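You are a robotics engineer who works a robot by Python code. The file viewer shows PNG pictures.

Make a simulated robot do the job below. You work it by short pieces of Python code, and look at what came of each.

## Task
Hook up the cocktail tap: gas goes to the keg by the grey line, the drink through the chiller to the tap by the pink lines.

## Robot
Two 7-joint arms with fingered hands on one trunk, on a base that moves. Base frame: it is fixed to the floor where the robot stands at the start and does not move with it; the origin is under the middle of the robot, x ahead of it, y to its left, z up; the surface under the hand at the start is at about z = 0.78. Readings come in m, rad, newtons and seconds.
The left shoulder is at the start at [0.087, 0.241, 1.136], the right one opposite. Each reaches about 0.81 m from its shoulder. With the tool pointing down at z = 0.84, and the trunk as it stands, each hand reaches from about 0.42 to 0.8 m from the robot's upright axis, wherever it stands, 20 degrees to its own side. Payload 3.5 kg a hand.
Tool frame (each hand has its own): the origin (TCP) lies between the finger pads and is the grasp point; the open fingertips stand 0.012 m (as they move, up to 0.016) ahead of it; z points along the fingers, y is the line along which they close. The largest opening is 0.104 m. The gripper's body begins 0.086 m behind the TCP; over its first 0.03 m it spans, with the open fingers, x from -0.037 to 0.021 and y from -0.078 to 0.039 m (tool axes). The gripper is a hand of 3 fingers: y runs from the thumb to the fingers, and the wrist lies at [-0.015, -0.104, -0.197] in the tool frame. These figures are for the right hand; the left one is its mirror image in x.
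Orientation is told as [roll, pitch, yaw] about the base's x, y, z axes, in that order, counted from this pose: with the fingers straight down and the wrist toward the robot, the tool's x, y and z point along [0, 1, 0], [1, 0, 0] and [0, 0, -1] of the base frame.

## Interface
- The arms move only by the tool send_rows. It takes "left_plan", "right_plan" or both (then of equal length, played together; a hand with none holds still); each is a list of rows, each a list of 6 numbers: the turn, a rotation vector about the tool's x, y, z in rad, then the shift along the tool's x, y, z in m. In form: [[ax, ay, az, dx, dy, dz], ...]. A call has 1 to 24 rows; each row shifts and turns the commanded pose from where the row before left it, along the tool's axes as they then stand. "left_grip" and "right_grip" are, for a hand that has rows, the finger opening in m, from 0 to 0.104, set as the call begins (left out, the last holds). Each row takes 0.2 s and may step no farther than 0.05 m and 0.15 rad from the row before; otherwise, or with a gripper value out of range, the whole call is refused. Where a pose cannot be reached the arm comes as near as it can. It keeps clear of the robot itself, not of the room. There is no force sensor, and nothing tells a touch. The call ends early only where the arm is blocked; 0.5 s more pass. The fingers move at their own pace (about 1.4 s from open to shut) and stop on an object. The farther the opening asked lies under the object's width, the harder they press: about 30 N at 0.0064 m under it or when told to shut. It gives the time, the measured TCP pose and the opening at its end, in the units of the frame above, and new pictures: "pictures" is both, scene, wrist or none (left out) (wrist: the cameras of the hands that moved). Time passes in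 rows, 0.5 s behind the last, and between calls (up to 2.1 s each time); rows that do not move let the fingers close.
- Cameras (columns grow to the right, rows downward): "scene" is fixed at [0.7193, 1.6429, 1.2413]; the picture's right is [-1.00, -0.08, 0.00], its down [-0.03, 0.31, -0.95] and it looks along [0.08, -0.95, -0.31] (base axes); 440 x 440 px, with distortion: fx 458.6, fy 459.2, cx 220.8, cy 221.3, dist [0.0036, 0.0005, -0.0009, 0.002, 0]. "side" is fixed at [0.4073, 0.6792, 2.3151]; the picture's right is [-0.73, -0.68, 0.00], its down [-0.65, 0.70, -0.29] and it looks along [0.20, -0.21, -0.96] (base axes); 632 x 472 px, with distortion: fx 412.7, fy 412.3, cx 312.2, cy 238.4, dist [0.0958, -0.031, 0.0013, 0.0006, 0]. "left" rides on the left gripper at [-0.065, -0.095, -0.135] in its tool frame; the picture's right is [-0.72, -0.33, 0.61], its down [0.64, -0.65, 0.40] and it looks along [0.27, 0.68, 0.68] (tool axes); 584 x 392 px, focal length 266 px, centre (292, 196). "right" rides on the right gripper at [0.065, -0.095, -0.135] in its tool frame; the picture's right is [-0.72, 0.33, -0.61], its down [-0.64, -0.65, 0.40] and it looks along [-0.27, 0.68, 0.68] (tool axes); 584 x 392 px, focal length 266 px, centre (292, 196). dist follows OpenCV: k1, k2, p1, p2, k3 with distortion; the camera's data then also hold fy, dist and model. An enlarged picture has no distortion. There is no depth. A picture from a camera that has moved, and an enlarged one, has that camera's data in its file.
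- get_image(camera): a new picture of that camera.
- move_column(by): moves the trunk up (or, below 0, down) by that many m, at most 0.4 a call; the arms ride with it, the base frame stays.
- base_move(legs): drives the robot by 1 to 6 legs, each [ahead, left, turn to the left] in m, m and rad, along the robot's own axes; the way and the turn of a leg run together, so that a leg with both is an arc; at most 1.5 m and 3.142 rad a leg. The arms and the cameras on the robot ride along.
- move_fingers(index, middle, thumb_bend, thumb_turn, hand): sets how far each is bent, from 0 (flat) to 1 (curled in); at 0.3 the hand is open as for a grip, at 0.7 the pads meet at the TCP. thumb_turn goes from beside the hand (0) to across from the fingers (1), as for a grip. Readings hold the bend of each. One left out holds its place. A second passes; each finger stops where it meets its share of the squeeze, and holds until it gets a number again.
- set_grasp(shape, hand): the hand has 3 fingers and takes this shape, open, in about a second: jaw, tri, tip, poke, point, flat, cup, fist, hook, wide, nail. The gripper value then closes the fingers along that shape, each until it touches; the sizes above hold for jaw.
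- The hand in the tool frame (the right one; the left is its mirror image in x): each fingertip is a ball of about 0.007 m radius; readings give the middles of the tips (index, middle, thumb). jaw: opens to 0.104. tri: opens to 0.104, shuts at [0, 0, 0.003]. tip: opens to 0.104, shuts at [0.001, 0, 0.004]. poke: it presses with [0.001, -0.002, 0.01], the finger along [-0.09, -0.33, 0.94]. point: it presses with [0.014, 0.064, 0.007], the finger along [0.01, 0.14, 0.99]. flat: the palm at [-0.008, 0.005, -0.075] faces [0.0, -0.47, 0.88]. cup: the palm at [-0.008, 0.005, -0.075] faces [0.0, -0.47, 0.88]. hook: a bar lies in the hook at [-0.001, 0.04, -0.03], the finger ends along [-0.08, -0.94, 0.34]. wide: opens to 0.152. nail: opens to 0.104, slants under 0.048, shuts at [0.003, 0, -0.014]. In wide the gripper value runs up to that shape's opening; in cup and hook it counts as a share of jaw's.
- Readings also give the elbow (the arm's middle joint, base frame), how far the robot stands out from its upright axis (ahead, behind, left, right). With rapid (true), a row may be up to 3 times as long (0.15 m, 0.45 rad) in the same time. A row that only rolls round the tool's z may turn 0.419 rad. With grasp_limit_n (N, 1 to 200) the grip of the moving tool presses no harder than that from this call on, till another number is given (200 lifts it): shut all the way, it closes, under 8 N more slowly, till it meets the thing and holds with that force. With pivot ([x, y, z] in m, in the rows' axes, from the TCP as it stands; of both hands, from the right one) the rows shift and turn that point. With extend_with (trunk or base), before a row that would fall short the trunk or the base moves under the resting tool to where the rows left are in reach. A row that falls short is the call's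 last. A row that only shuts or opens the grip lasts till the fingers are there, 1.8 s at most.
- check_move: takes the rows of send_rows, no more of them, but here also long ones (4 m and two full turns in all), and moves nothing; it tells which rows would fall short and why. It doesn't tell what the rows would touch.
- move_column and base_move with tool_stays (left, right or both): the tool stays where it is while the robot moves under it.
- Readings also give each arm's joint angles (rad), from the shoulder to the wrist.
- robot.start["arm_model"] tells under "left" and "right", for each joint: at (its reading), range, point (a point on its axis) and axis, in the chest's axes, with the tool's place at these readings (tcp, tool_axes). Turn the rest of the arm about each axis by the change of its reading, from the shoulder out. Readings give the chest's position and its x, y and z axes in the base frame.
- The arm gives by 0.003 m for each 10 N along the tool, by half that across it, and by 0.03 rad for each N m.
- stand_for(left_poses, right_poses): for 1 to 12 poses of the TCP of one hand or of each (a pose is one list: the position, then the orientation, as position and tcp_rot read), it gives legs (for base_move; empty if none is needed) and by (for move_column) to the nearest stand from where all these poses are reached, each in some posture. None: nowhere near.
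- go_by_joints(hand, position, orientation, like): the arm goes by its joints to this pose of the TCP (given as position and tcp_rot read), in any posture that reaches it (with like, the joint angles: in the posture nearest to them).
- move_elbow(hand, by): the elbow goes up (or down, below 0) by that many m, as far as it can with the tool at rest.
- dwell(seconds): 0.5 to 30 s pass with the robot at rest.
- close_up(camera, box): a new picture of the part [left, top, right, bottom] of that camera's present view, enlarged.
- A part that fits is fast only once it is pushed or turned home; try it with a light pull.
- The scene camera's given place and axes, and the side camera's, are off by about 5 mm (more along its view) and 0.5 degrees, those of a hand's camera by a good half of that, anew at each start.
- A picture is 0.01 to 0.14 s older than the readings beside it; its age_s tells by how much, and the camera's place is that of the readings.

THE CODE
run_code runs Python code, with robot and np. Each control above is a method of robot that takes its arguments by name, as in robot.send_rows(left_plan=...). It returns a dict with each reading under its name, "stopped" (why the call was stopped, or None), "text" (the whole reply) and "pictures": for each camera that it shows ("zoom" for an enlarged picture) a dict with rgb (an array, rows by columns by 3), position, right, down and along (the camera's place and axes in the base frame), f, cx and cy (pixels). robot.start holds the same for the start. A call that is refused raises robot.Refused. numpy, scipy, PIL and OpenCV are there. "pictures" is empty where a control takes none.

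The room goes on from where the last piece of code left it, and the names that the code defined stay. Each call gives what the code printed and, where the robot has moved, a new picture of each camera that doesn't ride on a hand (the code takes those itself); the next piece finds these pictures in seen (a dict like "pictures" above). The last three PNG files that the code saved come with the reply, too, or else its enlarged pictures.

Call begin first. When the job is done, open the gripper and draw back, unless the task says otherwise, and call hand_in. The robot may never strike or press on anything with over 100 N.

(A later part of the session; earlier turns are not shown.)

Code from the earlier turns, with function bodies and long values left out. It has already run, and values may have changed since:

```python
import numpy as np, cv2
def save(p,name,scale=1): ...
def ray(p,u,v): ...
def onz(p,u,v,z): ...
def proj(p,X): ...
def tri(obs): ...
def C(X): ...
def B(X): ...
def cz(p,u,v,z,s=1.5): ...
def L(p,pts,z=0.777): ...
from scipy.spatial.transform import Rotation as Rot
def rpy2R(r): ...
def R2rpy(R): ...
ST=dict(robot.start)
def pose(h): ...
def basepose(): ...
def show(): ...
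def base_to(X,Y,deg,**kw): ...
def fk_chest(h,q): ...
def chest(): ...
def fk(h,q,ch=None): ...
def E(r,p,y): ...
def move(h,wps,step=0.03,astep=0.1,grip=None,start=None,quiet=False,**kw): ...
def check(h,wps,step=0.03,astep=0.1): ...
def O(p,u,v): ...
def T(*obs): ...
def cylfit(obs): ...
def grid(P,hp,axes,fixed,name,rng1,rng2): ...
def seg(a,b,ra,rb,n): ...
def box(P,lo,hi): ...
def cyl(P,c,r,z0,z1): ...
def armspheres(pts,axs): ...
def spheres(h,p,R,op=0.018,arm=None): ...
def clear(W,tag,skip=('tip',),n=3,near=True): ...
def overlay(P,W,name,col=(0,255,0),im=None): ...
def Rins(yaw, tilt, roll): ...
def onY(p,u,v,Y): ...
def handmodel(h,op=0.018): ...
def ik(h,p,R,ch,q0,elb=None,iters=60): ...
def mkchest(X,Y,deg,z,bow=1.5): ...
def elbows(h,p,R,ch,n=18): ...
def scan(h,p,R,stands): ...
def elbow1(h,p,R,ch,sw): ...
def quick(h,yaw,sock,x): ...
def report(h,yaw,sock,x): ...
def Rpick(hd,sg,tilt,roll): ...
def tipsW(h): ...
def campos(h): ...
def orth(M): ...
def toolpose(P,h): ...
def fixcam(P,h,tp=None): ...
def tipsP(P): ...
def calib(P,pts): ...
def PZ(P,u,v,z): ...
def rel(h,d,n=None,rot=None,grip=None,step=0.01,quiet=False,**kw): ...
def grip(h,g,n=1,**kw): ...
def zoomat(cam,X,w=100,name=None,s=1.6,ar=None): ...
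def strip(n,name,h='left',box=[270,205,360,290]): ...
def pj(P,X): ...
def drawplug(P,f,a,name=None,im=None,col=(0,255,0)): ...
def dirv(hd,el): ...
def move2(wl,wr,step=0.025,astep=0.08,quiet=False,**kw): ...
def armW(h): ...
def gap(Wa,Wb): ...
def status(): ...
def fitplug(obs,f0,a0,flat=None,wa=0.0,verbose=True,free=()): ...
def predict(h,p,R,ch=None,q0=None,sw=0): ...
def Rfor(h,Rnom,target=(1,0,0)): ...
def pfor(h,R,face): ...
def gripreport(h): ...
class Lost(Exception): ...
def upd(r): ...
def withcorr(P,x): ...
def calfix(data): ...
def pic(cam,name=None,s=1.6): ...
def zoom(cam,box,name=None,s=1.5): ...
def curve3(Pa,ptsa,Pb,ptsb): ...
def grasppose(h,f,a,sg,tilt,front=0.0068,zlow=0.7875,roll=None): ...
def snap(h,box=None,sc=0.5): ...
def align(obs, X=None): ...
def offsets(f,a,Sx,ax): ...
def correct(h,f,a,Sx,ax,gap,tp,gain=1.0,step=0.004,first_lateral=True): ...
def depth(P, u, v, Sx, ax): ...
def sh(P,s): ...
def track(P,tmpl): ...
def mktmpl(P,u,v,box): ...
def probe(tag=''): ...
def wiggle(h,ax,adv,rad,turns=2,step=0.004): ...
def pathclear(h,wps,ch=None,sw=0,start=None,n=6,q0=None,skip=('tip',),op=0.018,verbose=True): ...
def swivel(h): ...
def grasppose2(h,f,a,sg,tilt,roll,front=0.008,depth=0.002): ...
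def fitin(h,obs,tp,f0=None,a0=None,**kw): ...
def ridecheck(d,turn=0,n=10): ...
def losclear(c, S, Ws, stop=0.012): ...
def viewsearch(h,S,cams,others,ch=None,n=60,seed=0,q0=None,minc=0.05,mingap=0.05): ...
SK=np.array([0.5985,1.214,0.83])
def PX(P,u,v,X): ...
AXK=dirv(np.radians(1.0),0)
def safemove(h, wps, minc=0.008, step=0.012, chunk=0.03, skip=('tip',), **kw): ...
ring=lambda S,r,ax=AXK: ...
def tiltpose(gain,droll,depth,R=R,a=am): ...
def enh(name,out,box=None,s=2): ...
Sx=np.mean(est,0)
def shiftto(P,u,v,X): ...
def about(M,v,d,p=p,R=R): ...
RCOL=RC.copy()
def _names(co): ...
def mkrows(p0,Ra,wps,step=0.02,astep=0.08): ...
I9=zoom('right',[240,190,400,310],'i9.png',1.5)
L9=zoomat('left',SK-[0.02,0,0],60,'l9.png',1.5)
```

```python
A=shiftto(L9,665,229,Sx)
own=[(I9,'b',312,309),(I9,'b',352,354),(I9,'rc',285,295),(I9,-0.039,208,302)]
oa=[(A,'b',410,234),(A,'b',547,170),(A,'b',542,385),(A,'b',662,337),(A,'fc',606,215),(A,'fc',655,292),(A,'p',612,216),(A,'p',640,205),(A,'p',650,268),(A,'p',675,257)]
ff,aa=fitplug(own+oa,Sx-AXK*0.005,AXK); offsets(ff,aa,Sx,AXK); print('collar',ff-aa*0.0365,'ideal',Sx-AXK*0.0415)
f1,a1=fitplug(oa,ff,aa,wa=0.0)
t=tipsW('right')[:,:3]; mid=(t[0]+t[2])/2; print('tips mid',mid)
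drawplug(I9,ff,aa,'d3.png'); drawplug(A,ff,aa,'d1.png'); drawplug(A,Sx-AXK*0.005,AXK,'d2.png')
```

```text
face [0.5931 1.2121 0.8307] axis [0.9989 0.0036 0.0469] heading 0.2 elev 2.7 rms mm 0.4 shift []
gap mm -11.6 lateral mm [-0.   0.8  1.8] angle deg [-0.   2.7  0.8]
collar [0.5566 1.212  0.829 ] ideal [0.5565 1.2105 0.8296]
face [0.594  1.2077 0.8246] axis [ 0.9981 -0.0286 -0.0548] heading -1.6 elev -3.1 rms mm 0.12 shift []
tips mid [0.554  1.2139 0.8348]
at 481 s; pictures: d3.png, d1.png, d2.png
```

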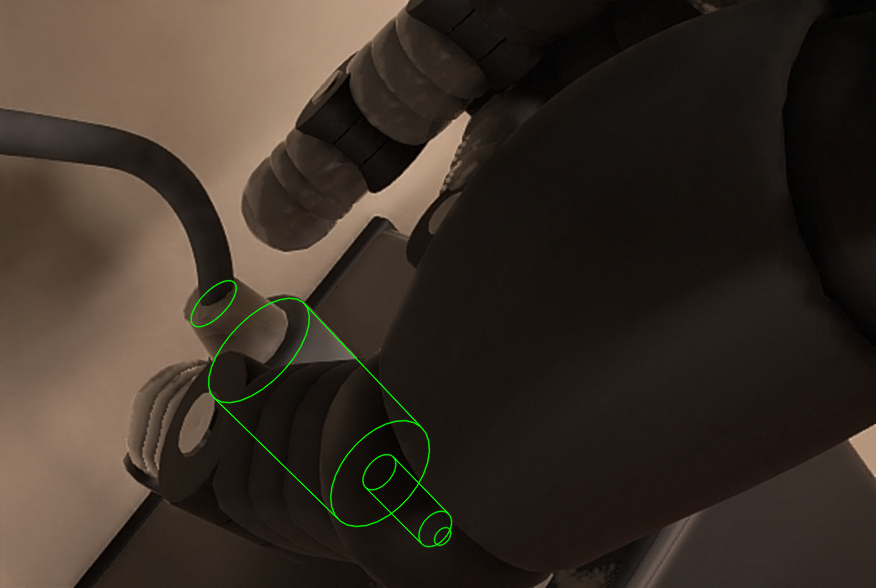

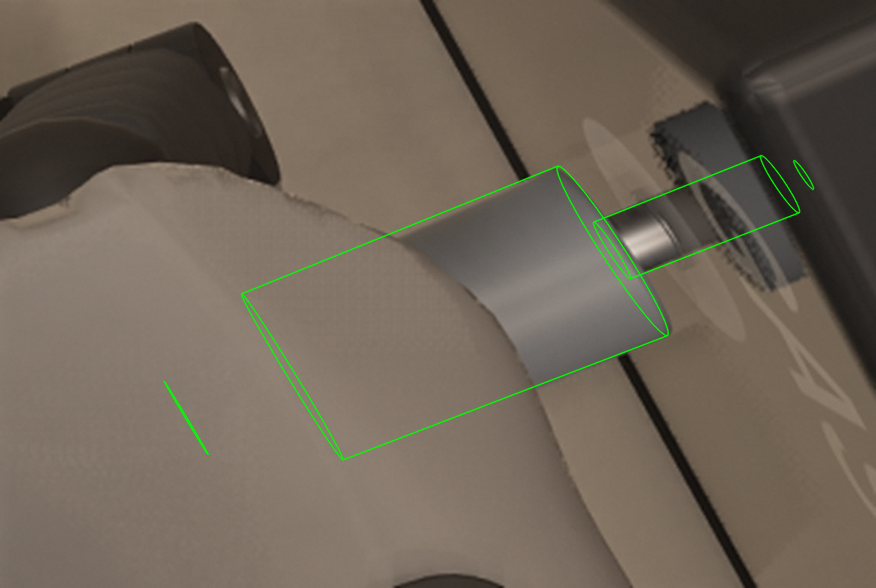

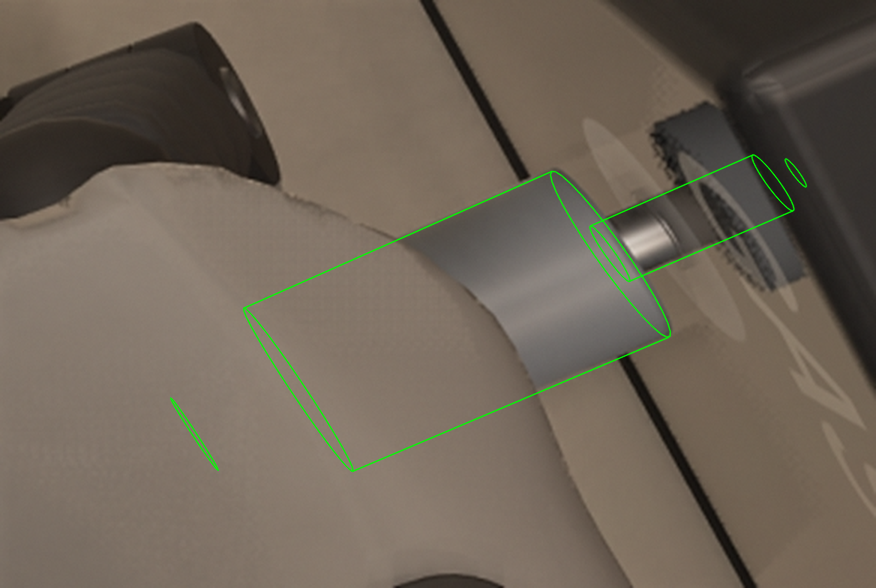

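```python
d=np.array([0.5556,1.2115,0.8293])-mid; print(d)
move('right',[(I9['tp'][0]+d,I9['tp'][1])],start=I9['tp'],step=0.002); status()
I9=zoom('right',[240,190,400,310],'i9.png',1.2)
grip('right',0.0,1,grasp_limit_n=14)
upd(robot.dwell(seconds=0.5)); print(ST['right_opening'],ST['right_fingertips'],pose('right')[0])
wiggle('right',AXK,0.006,0.0015,turns=2); print(pose('right')[0])
L10=zoomat('left',SK-[0.02,0,0],60,'l10.png',1.2)
I10=zoom('right',[240,190,400,310],'i10.png',1.2); status()
```

```text
[ 0.0016 -0.0024 -0.0055]
right at [0.5562 1.2136 0.8318] err mm [-0.9  0.6  0.3] rot err 0.08 open 0.0214 q [ 0.69  0.6  -1.4   1.15  0.84 -0.75 -0.23]
L [(0.068, 'chiller', 'finger'), (0.1466, 'glasses', 'finger')] R [(0.0192, 'chiller', 'cam'), (0.0228, 'keg', 'wrist')] arms gap 0.159
right open 0.0048 tips [[0.0001, 0.0078, 0.0034], [-0.0092, -0.0037, -0.0528], [0.0004, -0.0092, 0.0035]] bend [0.68, 0.96, 0.68, 1.0]
0.0043 [[0.0001, 0.0078, 0.0034], [-0.0079, -0.0037, -0.0553], [0.0004, -0.0092, 0.0035]] [0.5559 1.2135 0.8317]
wiggle 0.006 0.0015 moved [ 3.2 -0.5 -2.3] 0.0045 [[0.0023, 0.0063, 0.0028], [-0.0086, -0.0022, -0.0591], [0.003, -0.0093, 0.0029]]
[0.5591 1.2129 0.8294]
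L [(0.0682, 'chiller', 'finger'), (0.1468, 'glasses', 'finger')] R [(0.0197, 'keg', 'wrist'), (0.0206, 'kegbase', 'finger')] arms gap 0.159
at 488 s; pictures: scene, side, i9.png, l10.png, i10.png
```

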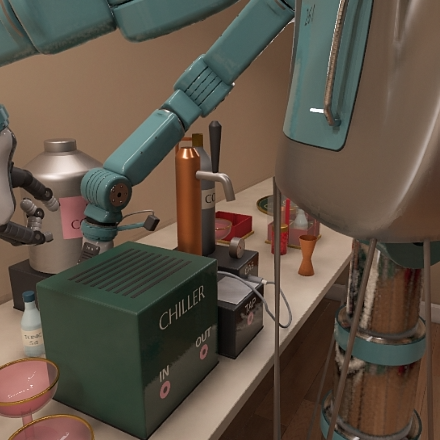

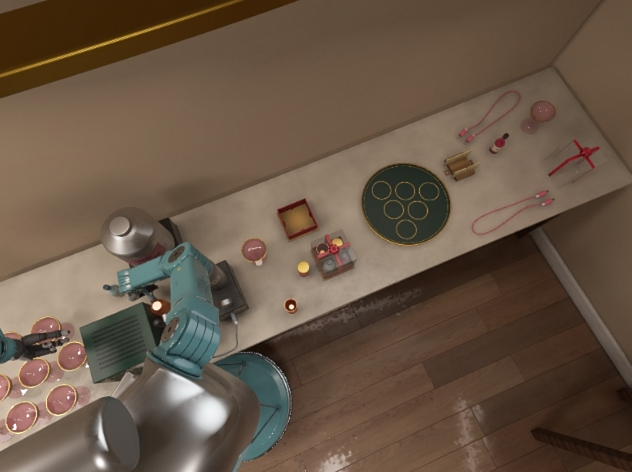

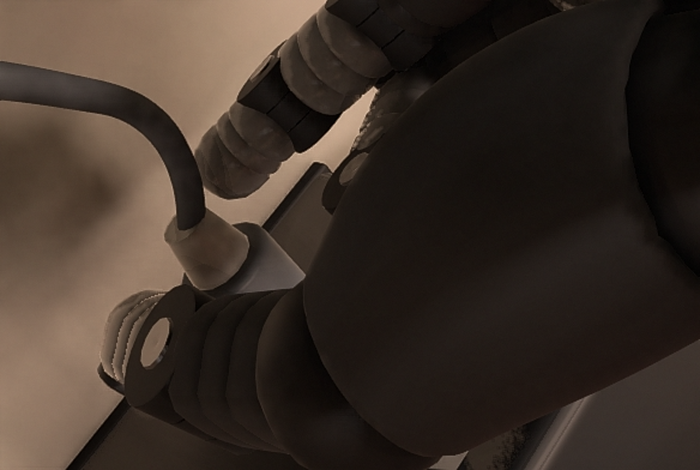

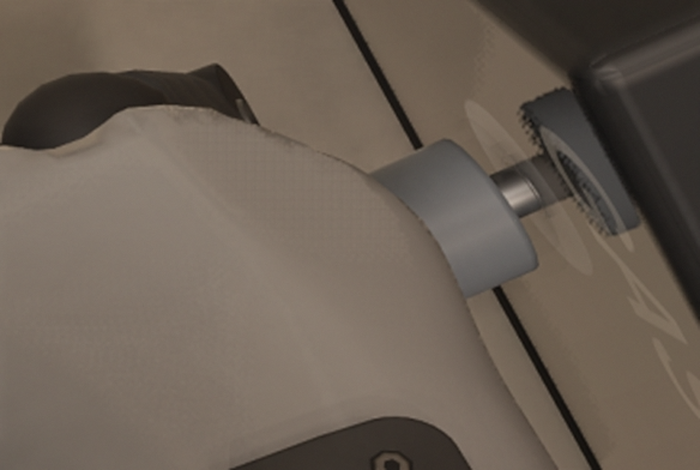

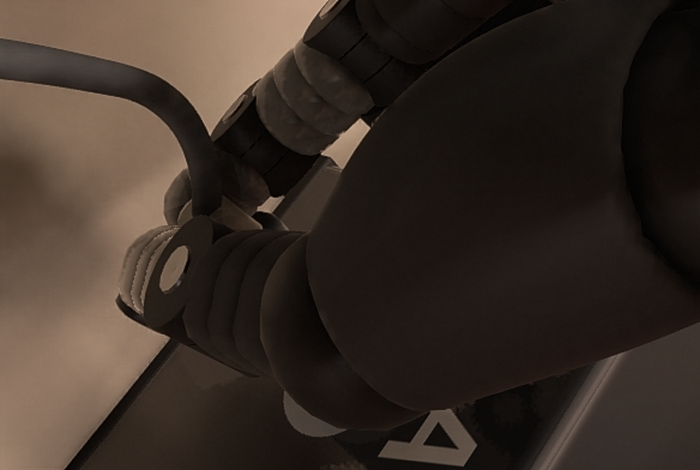

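```python
rel('right',[0,0,0.0015],n=1,quiet=True)
wiggle('right',AXK,0.0025,0.0025,turns=2); print(pose('right')[0])
L9=zoomat('left',SK-[0.02,0,0],60,'l9.png',1.2)
wiggle('right',AXK,0.0015,0.003,turns=2); print(pose('right')[0])
L10=zoomat('left',SK-[0.02,0,0],60,'l10.png',1.2)
I10=zoom('right',[240,190,400,310],'i10.png',1.2); status()
```

```text
wiggle 0.0025 0.0025 moved [ 1.6 -1.5 -1.7] 0.0044 [[0.0018, 0.007, 0.0035], [-0.0086, -0.0022, -0.0591], [0.003, -0.0072, 0.003]]
[0.5597 1.2107 0.8292]
wiggle 0.0015 0.003 moved [ 0.9  1.4 -1.7] 0.0044 [[0.0018, 0.007, 0.0035], [-0.0086, -0.0022, -0.0591], [0.0032, -0.0063, 0.0023]]
[0.5606 1.2121 0.8275]
L [(0.0681, 'chiller', 'finger'), (0.1467, 'glasses', 'finger')] R [(0.017, 'keg', 'wrist'), (0.0192, 'kegbase', 'finger')] arms gap 0.162
at 496 s; pictures: scene, side, l9.png, l10.png, i10.png
```

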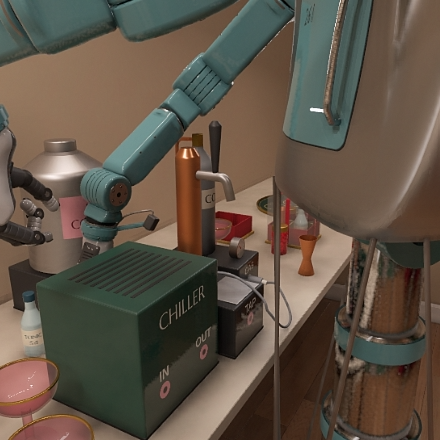

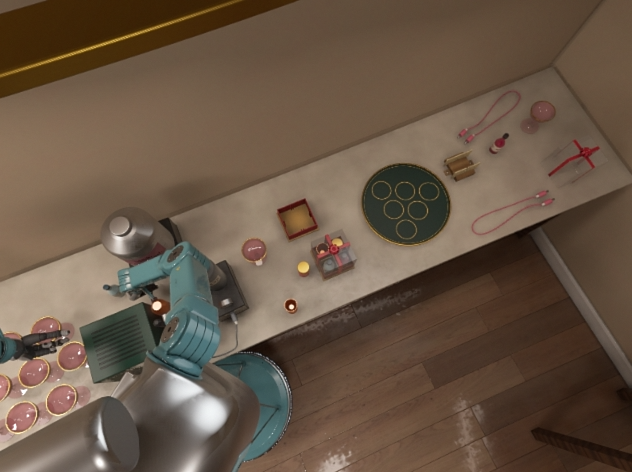

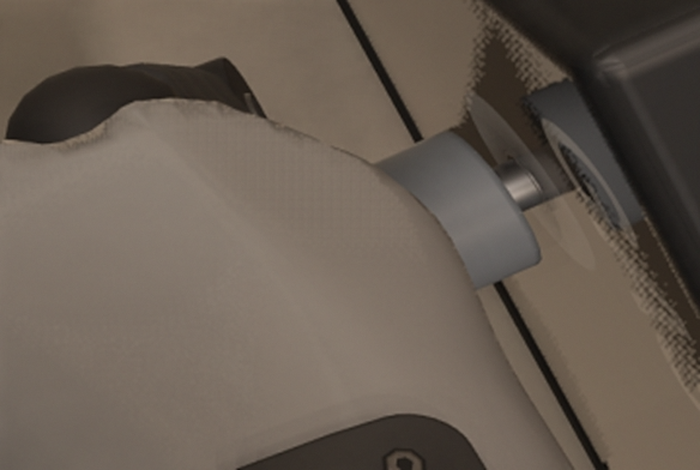

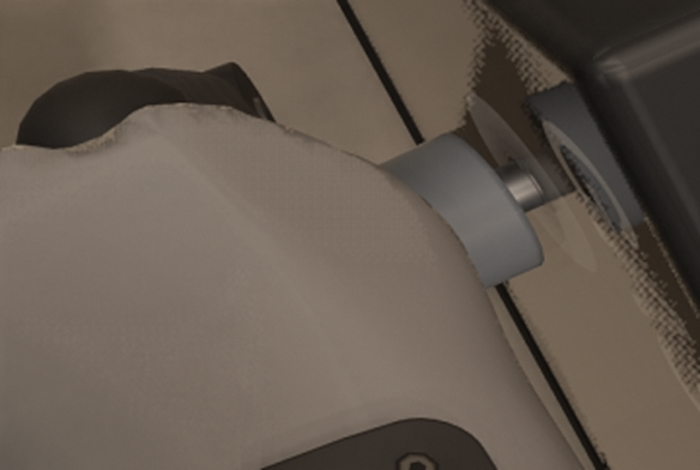

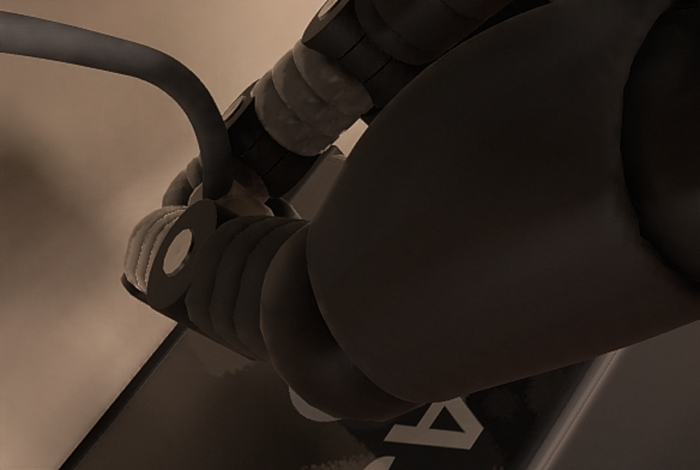

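```python
def twist(h,ax,adv,amp,n=3,rad=0.0,astep=0.04):
    p,R=pose(h); t=tipsW(h)[:,:3]; c=(t[0]+t[2])/2; e1=np.cross([0,0,1],ax); e2=np.cross(ax,e1); w=[]; N=2*n
    for i in range(N+1):
        ang=np.radians(amp)*(1 if i%2==0 else -1)*(i<N); Rm=Rot.from_rotvec(ax*ang).as_matrix(); ph=i*2.4
        w.append((c+Rm@(p-c)+ax*adv*min(1,(i+1)/2)+rad*(i<N)*(np.cos(ph)*e1+np.sin(ph)*e2),Rm@R))
    move(h,w,start=(p,R),step=0.003,astep=astep,quiet=True)
    print('twist',adv,amp,'moved',((pose(h)[0]-p)*1000).round(1),'at',pose(h)[0],ST[h+'_opening'],ST[h+'_fingertips'])
rel('right',-AXK*0.005,n=3)
grip('right',0.022,1)
print(pose('right')[0])
move('right',[(np.array([0.5545,1.214,0.8342]),RCOL)],step=0.002)
for ang in (-4,4):
    Rm=Rot.from_rotvec(AXK*np.radians(ang)).as_matrix(); print(ang,clear(*predict('right',np.array([0.558,1.214,0.834]),Rm@RCOL,None,None,swivel('right')[1])[2:],n=3))
I9=zoom('right',[240,190,400,310],'i9.png',1.5)
L9=zoomat('left',SK-[0.02,0,0],60,'l9.png',1.2)
print(tipsW('right'))
```

```text
right at [0.5602 1.2104 0.8279] err mm [-4.7  1.6 -0.4] rot err 0.16 open 0.0043 q [ 0.7   0.6  -1.41  1.12  0.87 -0.74 -0.25]
right open 0.0229 tips [[0.0001, 0.0183, 0.0038], [-0.0086, -0.0057, -0.0479], [0.0005, -0.0197, 0.0031]] bend [0.6, 0.93, 0.61, 1.0]
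[0.562  1.2128 0.8323]
right at [0.5552 1.2156 0.835 ] err mm [-0.7 -1.6 -0.8] rot err 0.3 open 0.0229 q [ 0.7   0.61 -1.41  1.18  0.83 -0.76 -0.21]
-4 [(0.0162, 'chiller', 'cam'), (0.0218, 'kegbase', 'finger'), (0.0236, 'tower', 'fore')]
4 [(0.0168, 'keg', 'wrist'), (0.0209, 'tower', 'cam'), (0.0218, 'kegbase', 'finger')]
[[0.5556 1.2303 0.8236 0.007 ]
 [0.5543 1.2336 0.88   0.007 ]
 [0.5555 1.1965 0.8409 0.007 ]]
at 499 s; pictures: scene, side, i9.png, l9.png
```

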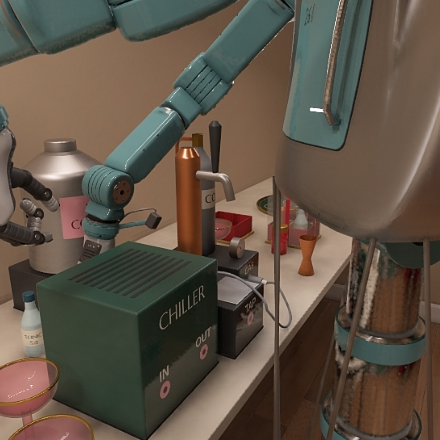

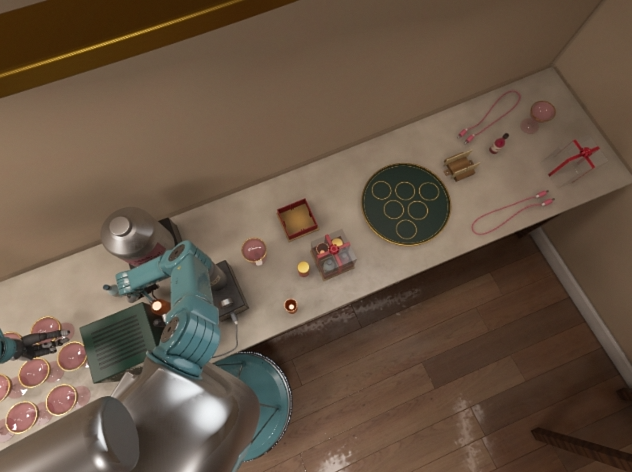

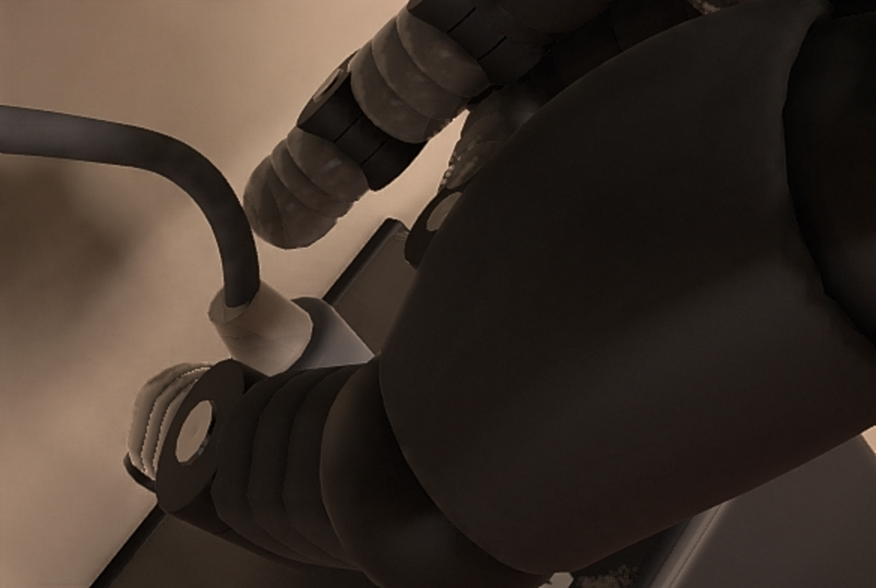

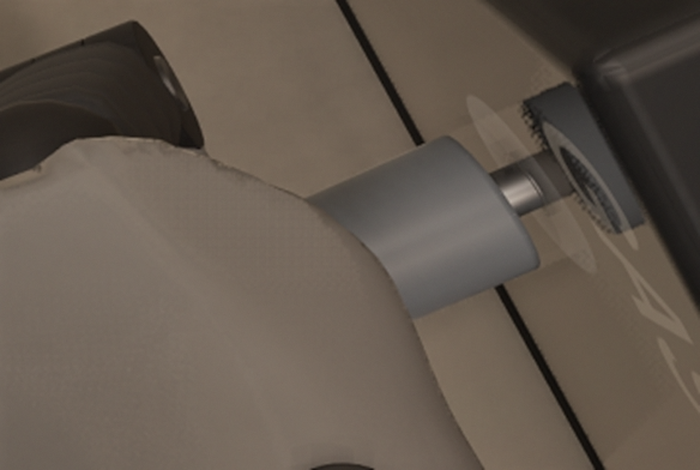

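```python
rel('right',[0,-0.001,0],n=1,quiet=True)
grip('right',0.0,1,grasp_limit_n=18)
upd(robot.dwell(seconds=0.5)); print(ST['right_opening'],ST['right_fingertips'],pose('right')[0])
twist('right',AXK,0.008,4,n=2)
L9=zoomat('left',SK-[0.02,0,0],60,'l9.png',1.2)
twist('right',AXK,0.002,4,n=2)
L10=zoomat('left',SK-[0.02,0,0],60,'l10.png',1.2)
I10=zoom('right',[240,190,400,310],'i10.png',1.2); status()
```

```text
right open 0.0017 tips [[0.001, 0.0071, 0.0035], [-0.0091, -0.0022, -0.0519], [0.0002, -0.0096, 0.0032]] bend [0.68, 0.96, 0.68, 1.0]
0.0017 [[0.001, 0.0071, 0.0035], [-0.0086, -0.0025, -0.0557], [0.0002, -0.0096, 0.0032]] [0.553  1.2151 0.8354]
twist 0.008 4 moved [ 3.   0.1 -1.4] at [0.5561 1.2152 0.834 ] 0.0012 [[0.001, 0.0071, 0.0035], [-0.0094, -0.0017, -0.0584], [0.0016, -0.0104, 0.0038]]
twist 0.002 4 moved [2.1 0.1 1.4] at [0.5582 1.2153 0.8354] 0.0012 [[0.0013, 0.0064, 0.004], [-0.0094, -0.0017, -0.0584], [0.0016, -0.0104, 0.0038]]
L [(0.0692, 'chiller', 'finger'), (0.1477, 'glasses', 'finger')] R [(0.0187, 'keg', 'wrist'), (0.0217, 'kegbase', 'finger')] arms gap 0.16
at 509 s; pictures: scene, side, l9.png, l10.png, i10.png
```

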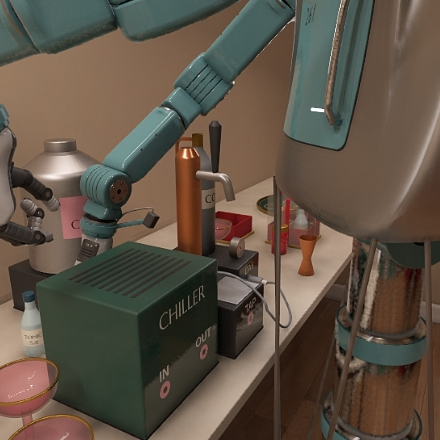

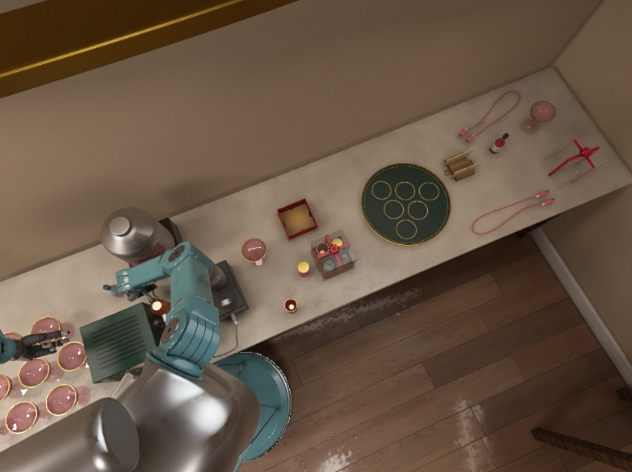

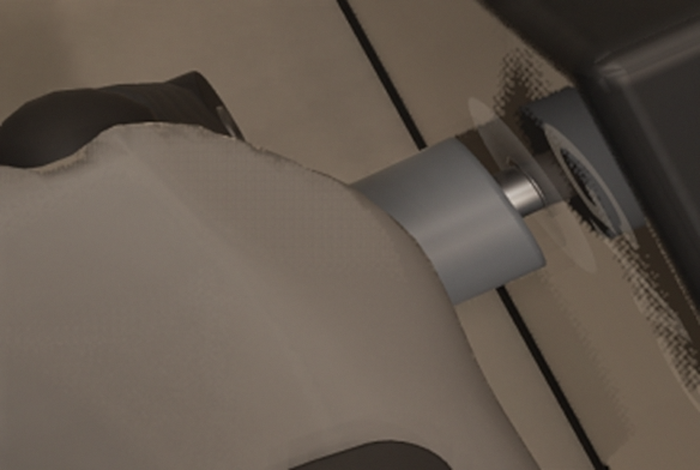

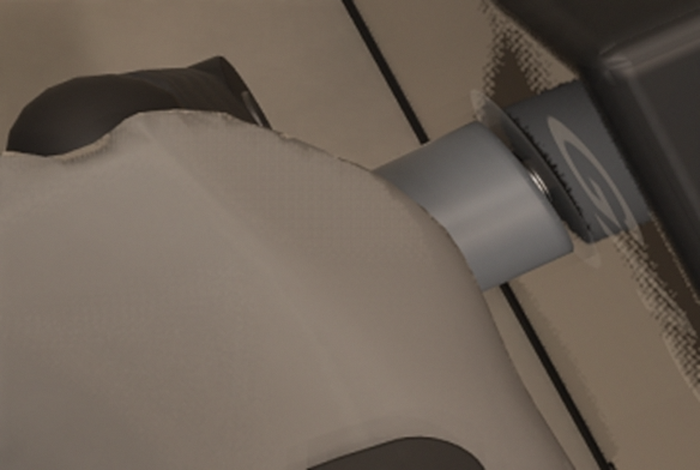

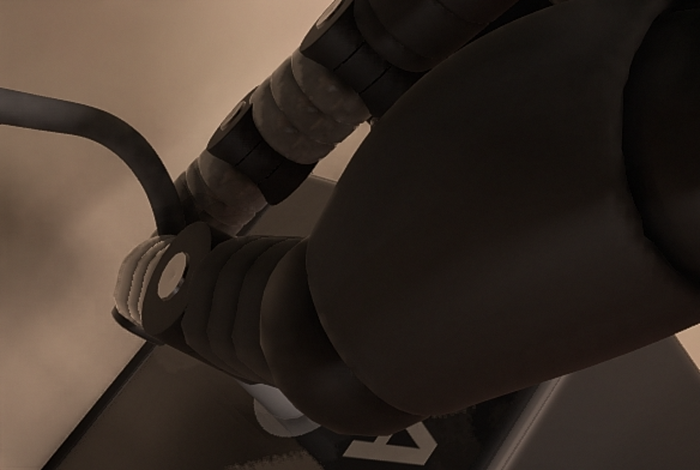

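```python
twist('right',AXK,0.002,3,n=2)
L10=zoomat('left',SK-[0.012,0,0],45,'l10.png',1.4)
I10=zoom('right',[240,190,400,310],'i10.png',1.2); status()
```

```text
twist 0.002 3 moved [1.9 1.  0.8] at [0.56   1.2162 0.8362] 0.0012 [[0.0013, 0.0064, 0.004], [-0.0094, -0.0017, -0.0584], [0.0016, -0.0104, 0.0038]]
L [(0.0693, 'chiller', 'finger'), (0.1478, 'glasses', 'finger')] R [(0.0165, 'keg', 'wrist'), (0.0199, 'kegbase', 'finger')] arms gap 0.16
at 512 s; pictures: scene, side, l10.png, i10.png
```

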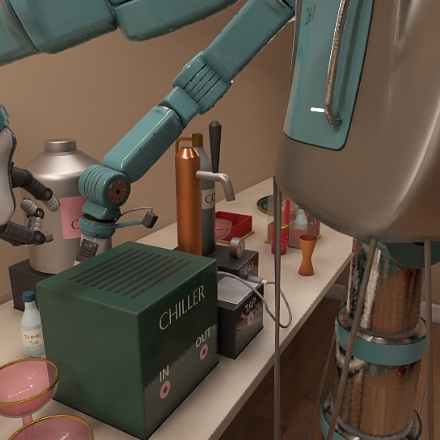

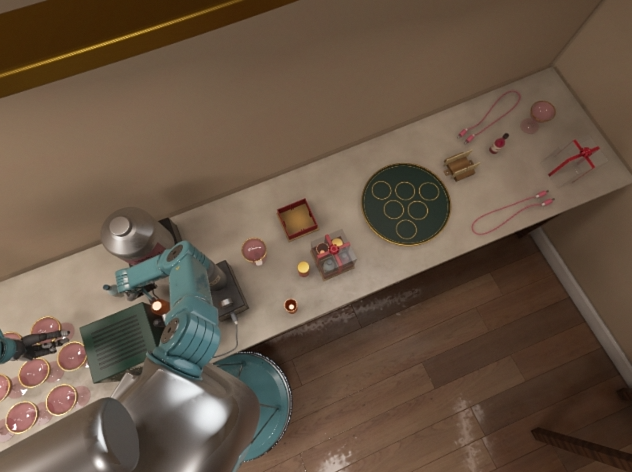

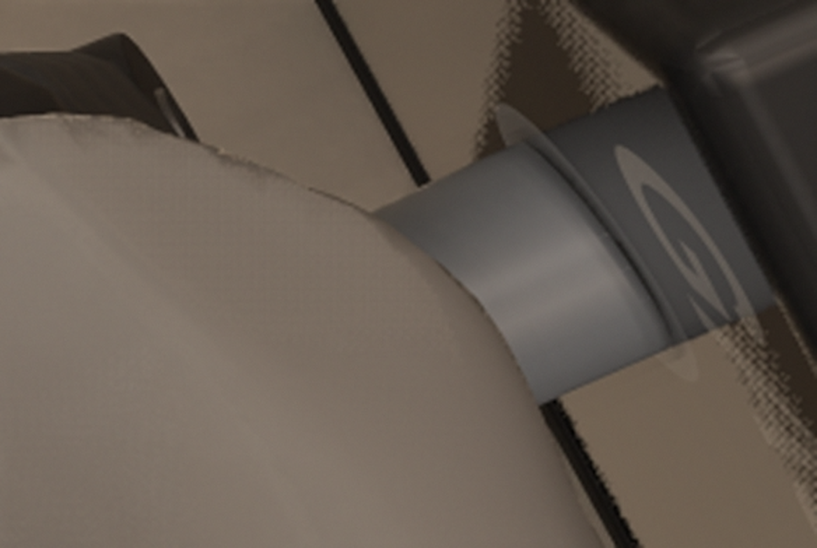

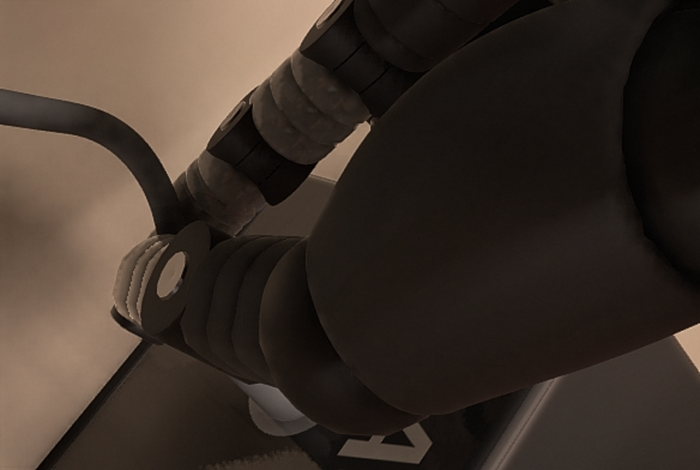

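```python
rel('right',-AXK*0.0075,n=4)
L9=zoomat('left',SK-[0.012,0,0],45,'l9.png',1.2)
grip('right',0.028,1); print(pose('right')[0])
L10=zoomat('left',SK-[0.012,0,0],45,'l10.png',1.2)
I10=zoom('right',[240,190,400,310],'i10.png',1.2); status()
```

```text
right at [0.5596 1.2156 0.8356] err mm [-7.1  0.5  0.6] rot err 0.47 open 0.0013 q [ 0.71  0.61 -1.42  1.16  0.85 -0.74 -0.23]
right open 0.0294 tips [[-0.0006, 0.0216, 0.0041], [-0.0083, -0.0043, -0.0477], [0.0001, -0.0218, 0.0036]] bend [0.59, 0.93, 0.59, 1.0]
[0.559  1.2153 0.8354]
L [(0.0684, 'chiller', 'finger'), (0.1471, 'glasses', 'finger')] R [(0.0197, 'keg', 'wrist'), (0.0209, 'kegbase', 'finger')] arms gap 0.161
at 514 s; pictures: scene, side, l9.png, l10.png, i10.png
```

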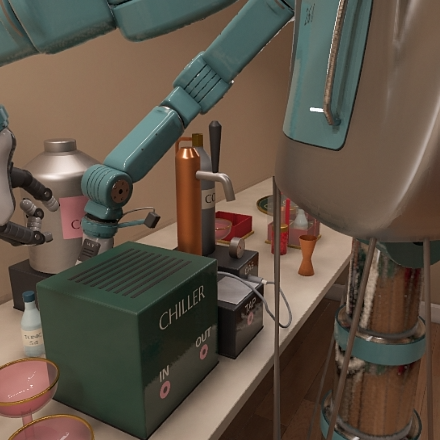

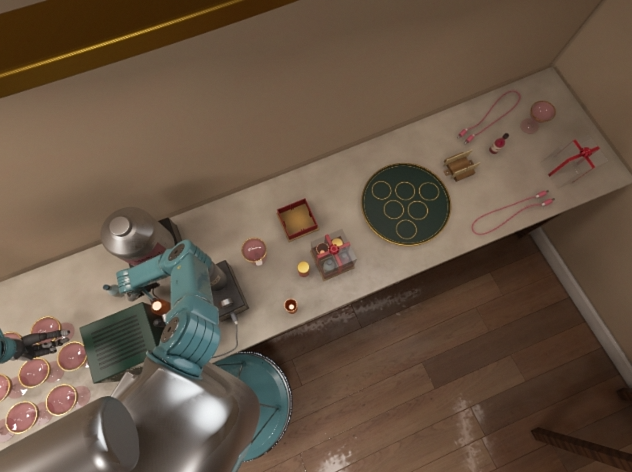

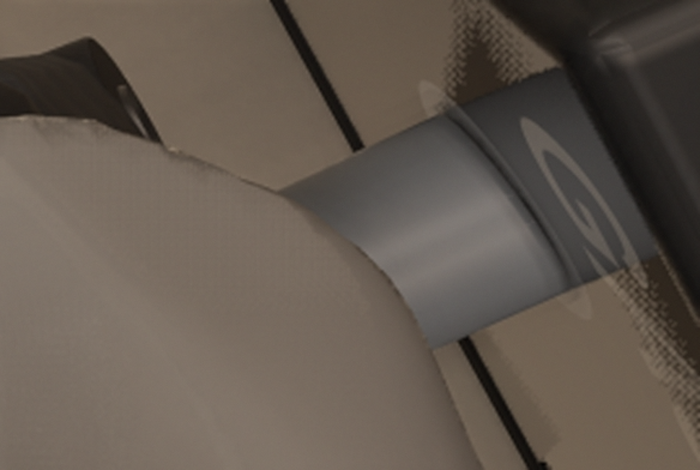

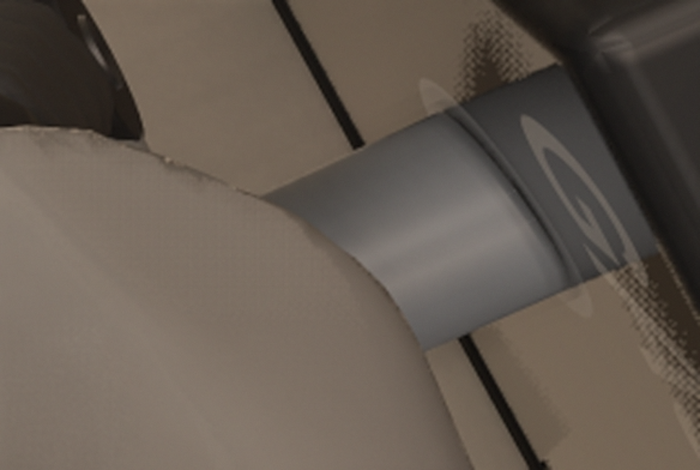

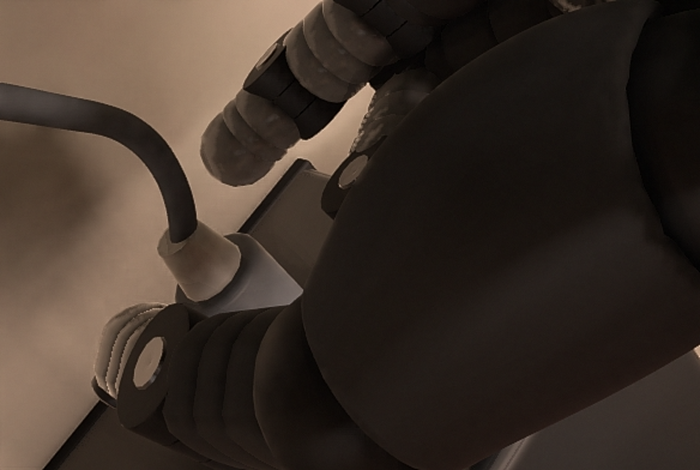

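```python
grip('right',0.0,1,grasp_limit_n=8)
upd(robot.dwell(seconds=0.5)); p0=pose('right')[0]
rel('right',-AXK*0.003,n=3); print(ST['right_opening'])
L9=zoomat('left',SK-[0.012,0,0],45,'l9.png',1.2)
grip('right',0.03,1); print(pose('right')[0]-p0)
p,R=pose('right')
safemove('right',[(p+[0,0.006,0.02],R),(np.array([0.555,1.222,0.90]),RCOL),(np.array([0.552,1.222,0.96]),RCOL)],step=0.012)
L10=zoomat('left',SK-[0.02,0,0],60,'l10.png',1.2)
I10=pic('right','i10.png',1.6)
```

```text
right open 0.0018 tips [[0.0013, 0.0066, 0.0041], [-0.0085, -0.0042, -0.0518], [-0.0004, -0.0112, 0.0033]] bend [0.68, 0.96, 0.68, 1.0]
right at [0.5573 1.2141 0.8359] err mm [-1.4  1.2 -0.1] rot err 0.22 open 0.002 q [ 0.71  0.62 -1.42  1.18  0.84 -0.75 -0.22]
0.002
right open 0.0304 tips [[0.0, 0.0223, 0.0041], [-0.0089, -0.0039, -0.0472], [-0.0004, -0.0231, 0.0035]] bend [0.58, 0.93, 0.58, 1.0]
[-0.0028 -0.0002 -0.0017]
[0.5538 1.2205 0.8542] [(0.0233, 'chiller', 'palm'), (0.0257, 'keg', 'wrist')] sw -4 open 0.0307
[0.5548 1.2201 0.8788] [(0.0251, 'kegbase', 'finger'), (0.0254, 'chiller', 'palm')] sw -6 open 0.0307
[0.5561 1.2225 0.8985] [(0.0275, 'kegbase', 'finger'), (0.0294, 'chiller', 'palm')] sw -6 open 0.0307
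[0.5545 1.2231 0.9209] [(0.0289, 'chiller', 'finger'), (0.0313, 'tower', 'cam')] sw -6 open 0.0307
[0.5543 1.2219 0.9381] [(0.0296, 'tower', 'cam'), (0.0325, 'chiller', 'finger')] sw -6 open 0.0307
[0.551  1.2218 0.9609] [(0.0273, 'tower', 'cam'), (0.0372, 'chiller', 'finger')] sw -8 open 0.0307
at 524 s; pictures: scene, side, l9.png, l10.png, i10.png
```

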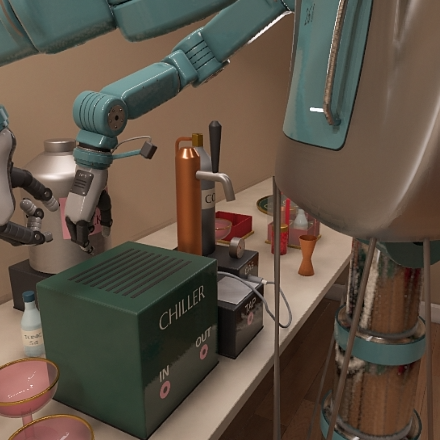

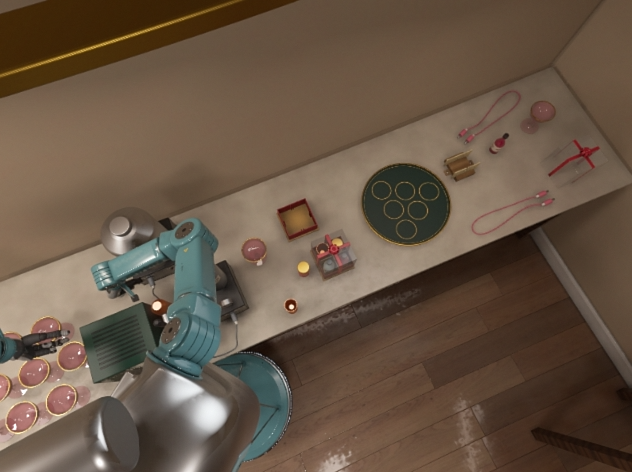

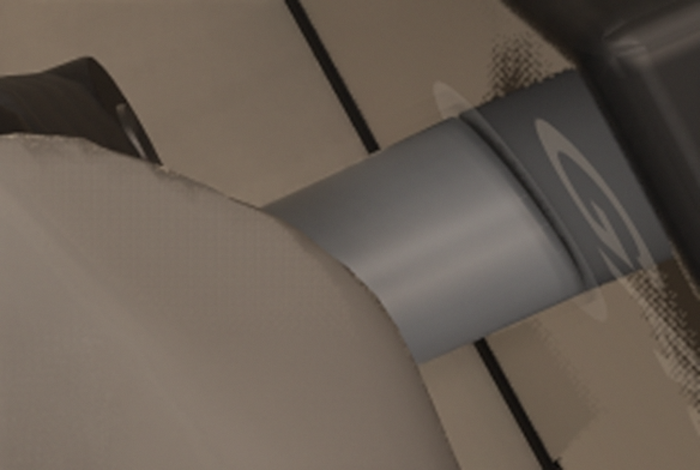

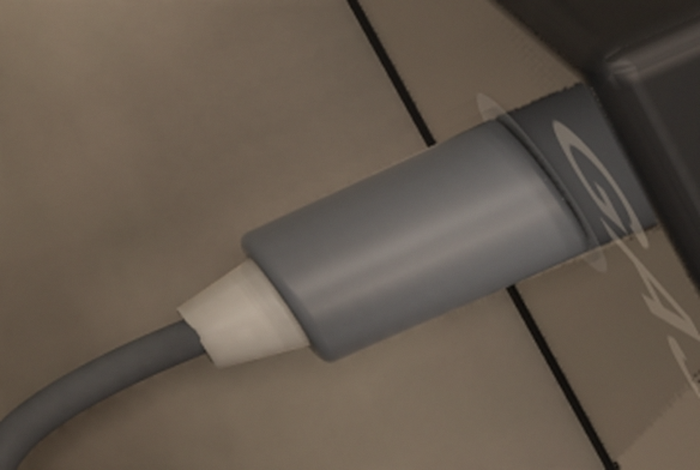

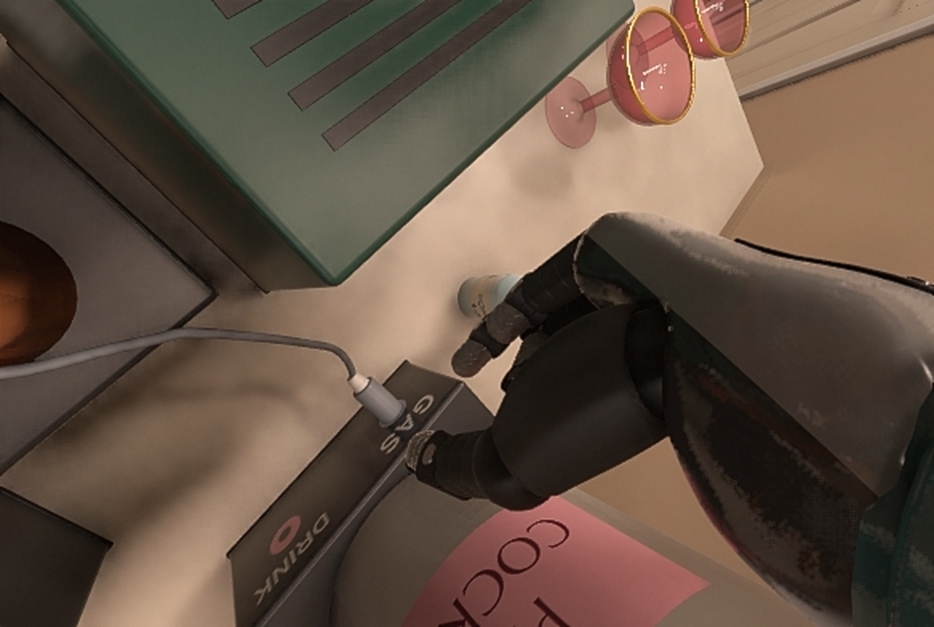

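```python
SD=np.array([0.6005,1.1165,0.83])
D1=zoomat('right',SD+[0,0,0.012],90,'dr1.png',1.5)
safemove('right',[(np.array([0.548,1.222,1.05]),RCOL)],step=0.02,chunk=0.05)
D2=zoomat('right',SD+[0,0,0.012],70,'dr2.png',1.5)
move('right',[(np.array([0.54,1.22,1.2]),Rins(90,14,22))],step=0.025); status()
Pg=pic('right','r.png',2)
```

```text
[0.5494 1.2227 1.0061] [(0.0394, 'tower', 'cam'), (0.0533, 'chiller', 'finger')] sw -8 open 0.0307
[0.5476 1.2229 1.0504] [(0.0575, 'keg', 'thumb'), (0.0719, 'tower', 'cam')] sw -8 open 0.0307
right at [0.542  1.2193 1.1985] err mm [-2.   0.7  1.5] rot err 0.09 open 0.0307 q [ 1.21  1.03 -1.14  2.12  1.22 -1.51  0.03]
L [(0.0678, 'chiller', 'finger'), (0.1464, 'glasses', 'finger')] R [(0.1172, 'kegtop', 'finger'), (0.131, 'keg', 'finger')] arms gap 0.177
at 528 s; pictures: scene, side, dr1.png, dr2.png, r.png
```

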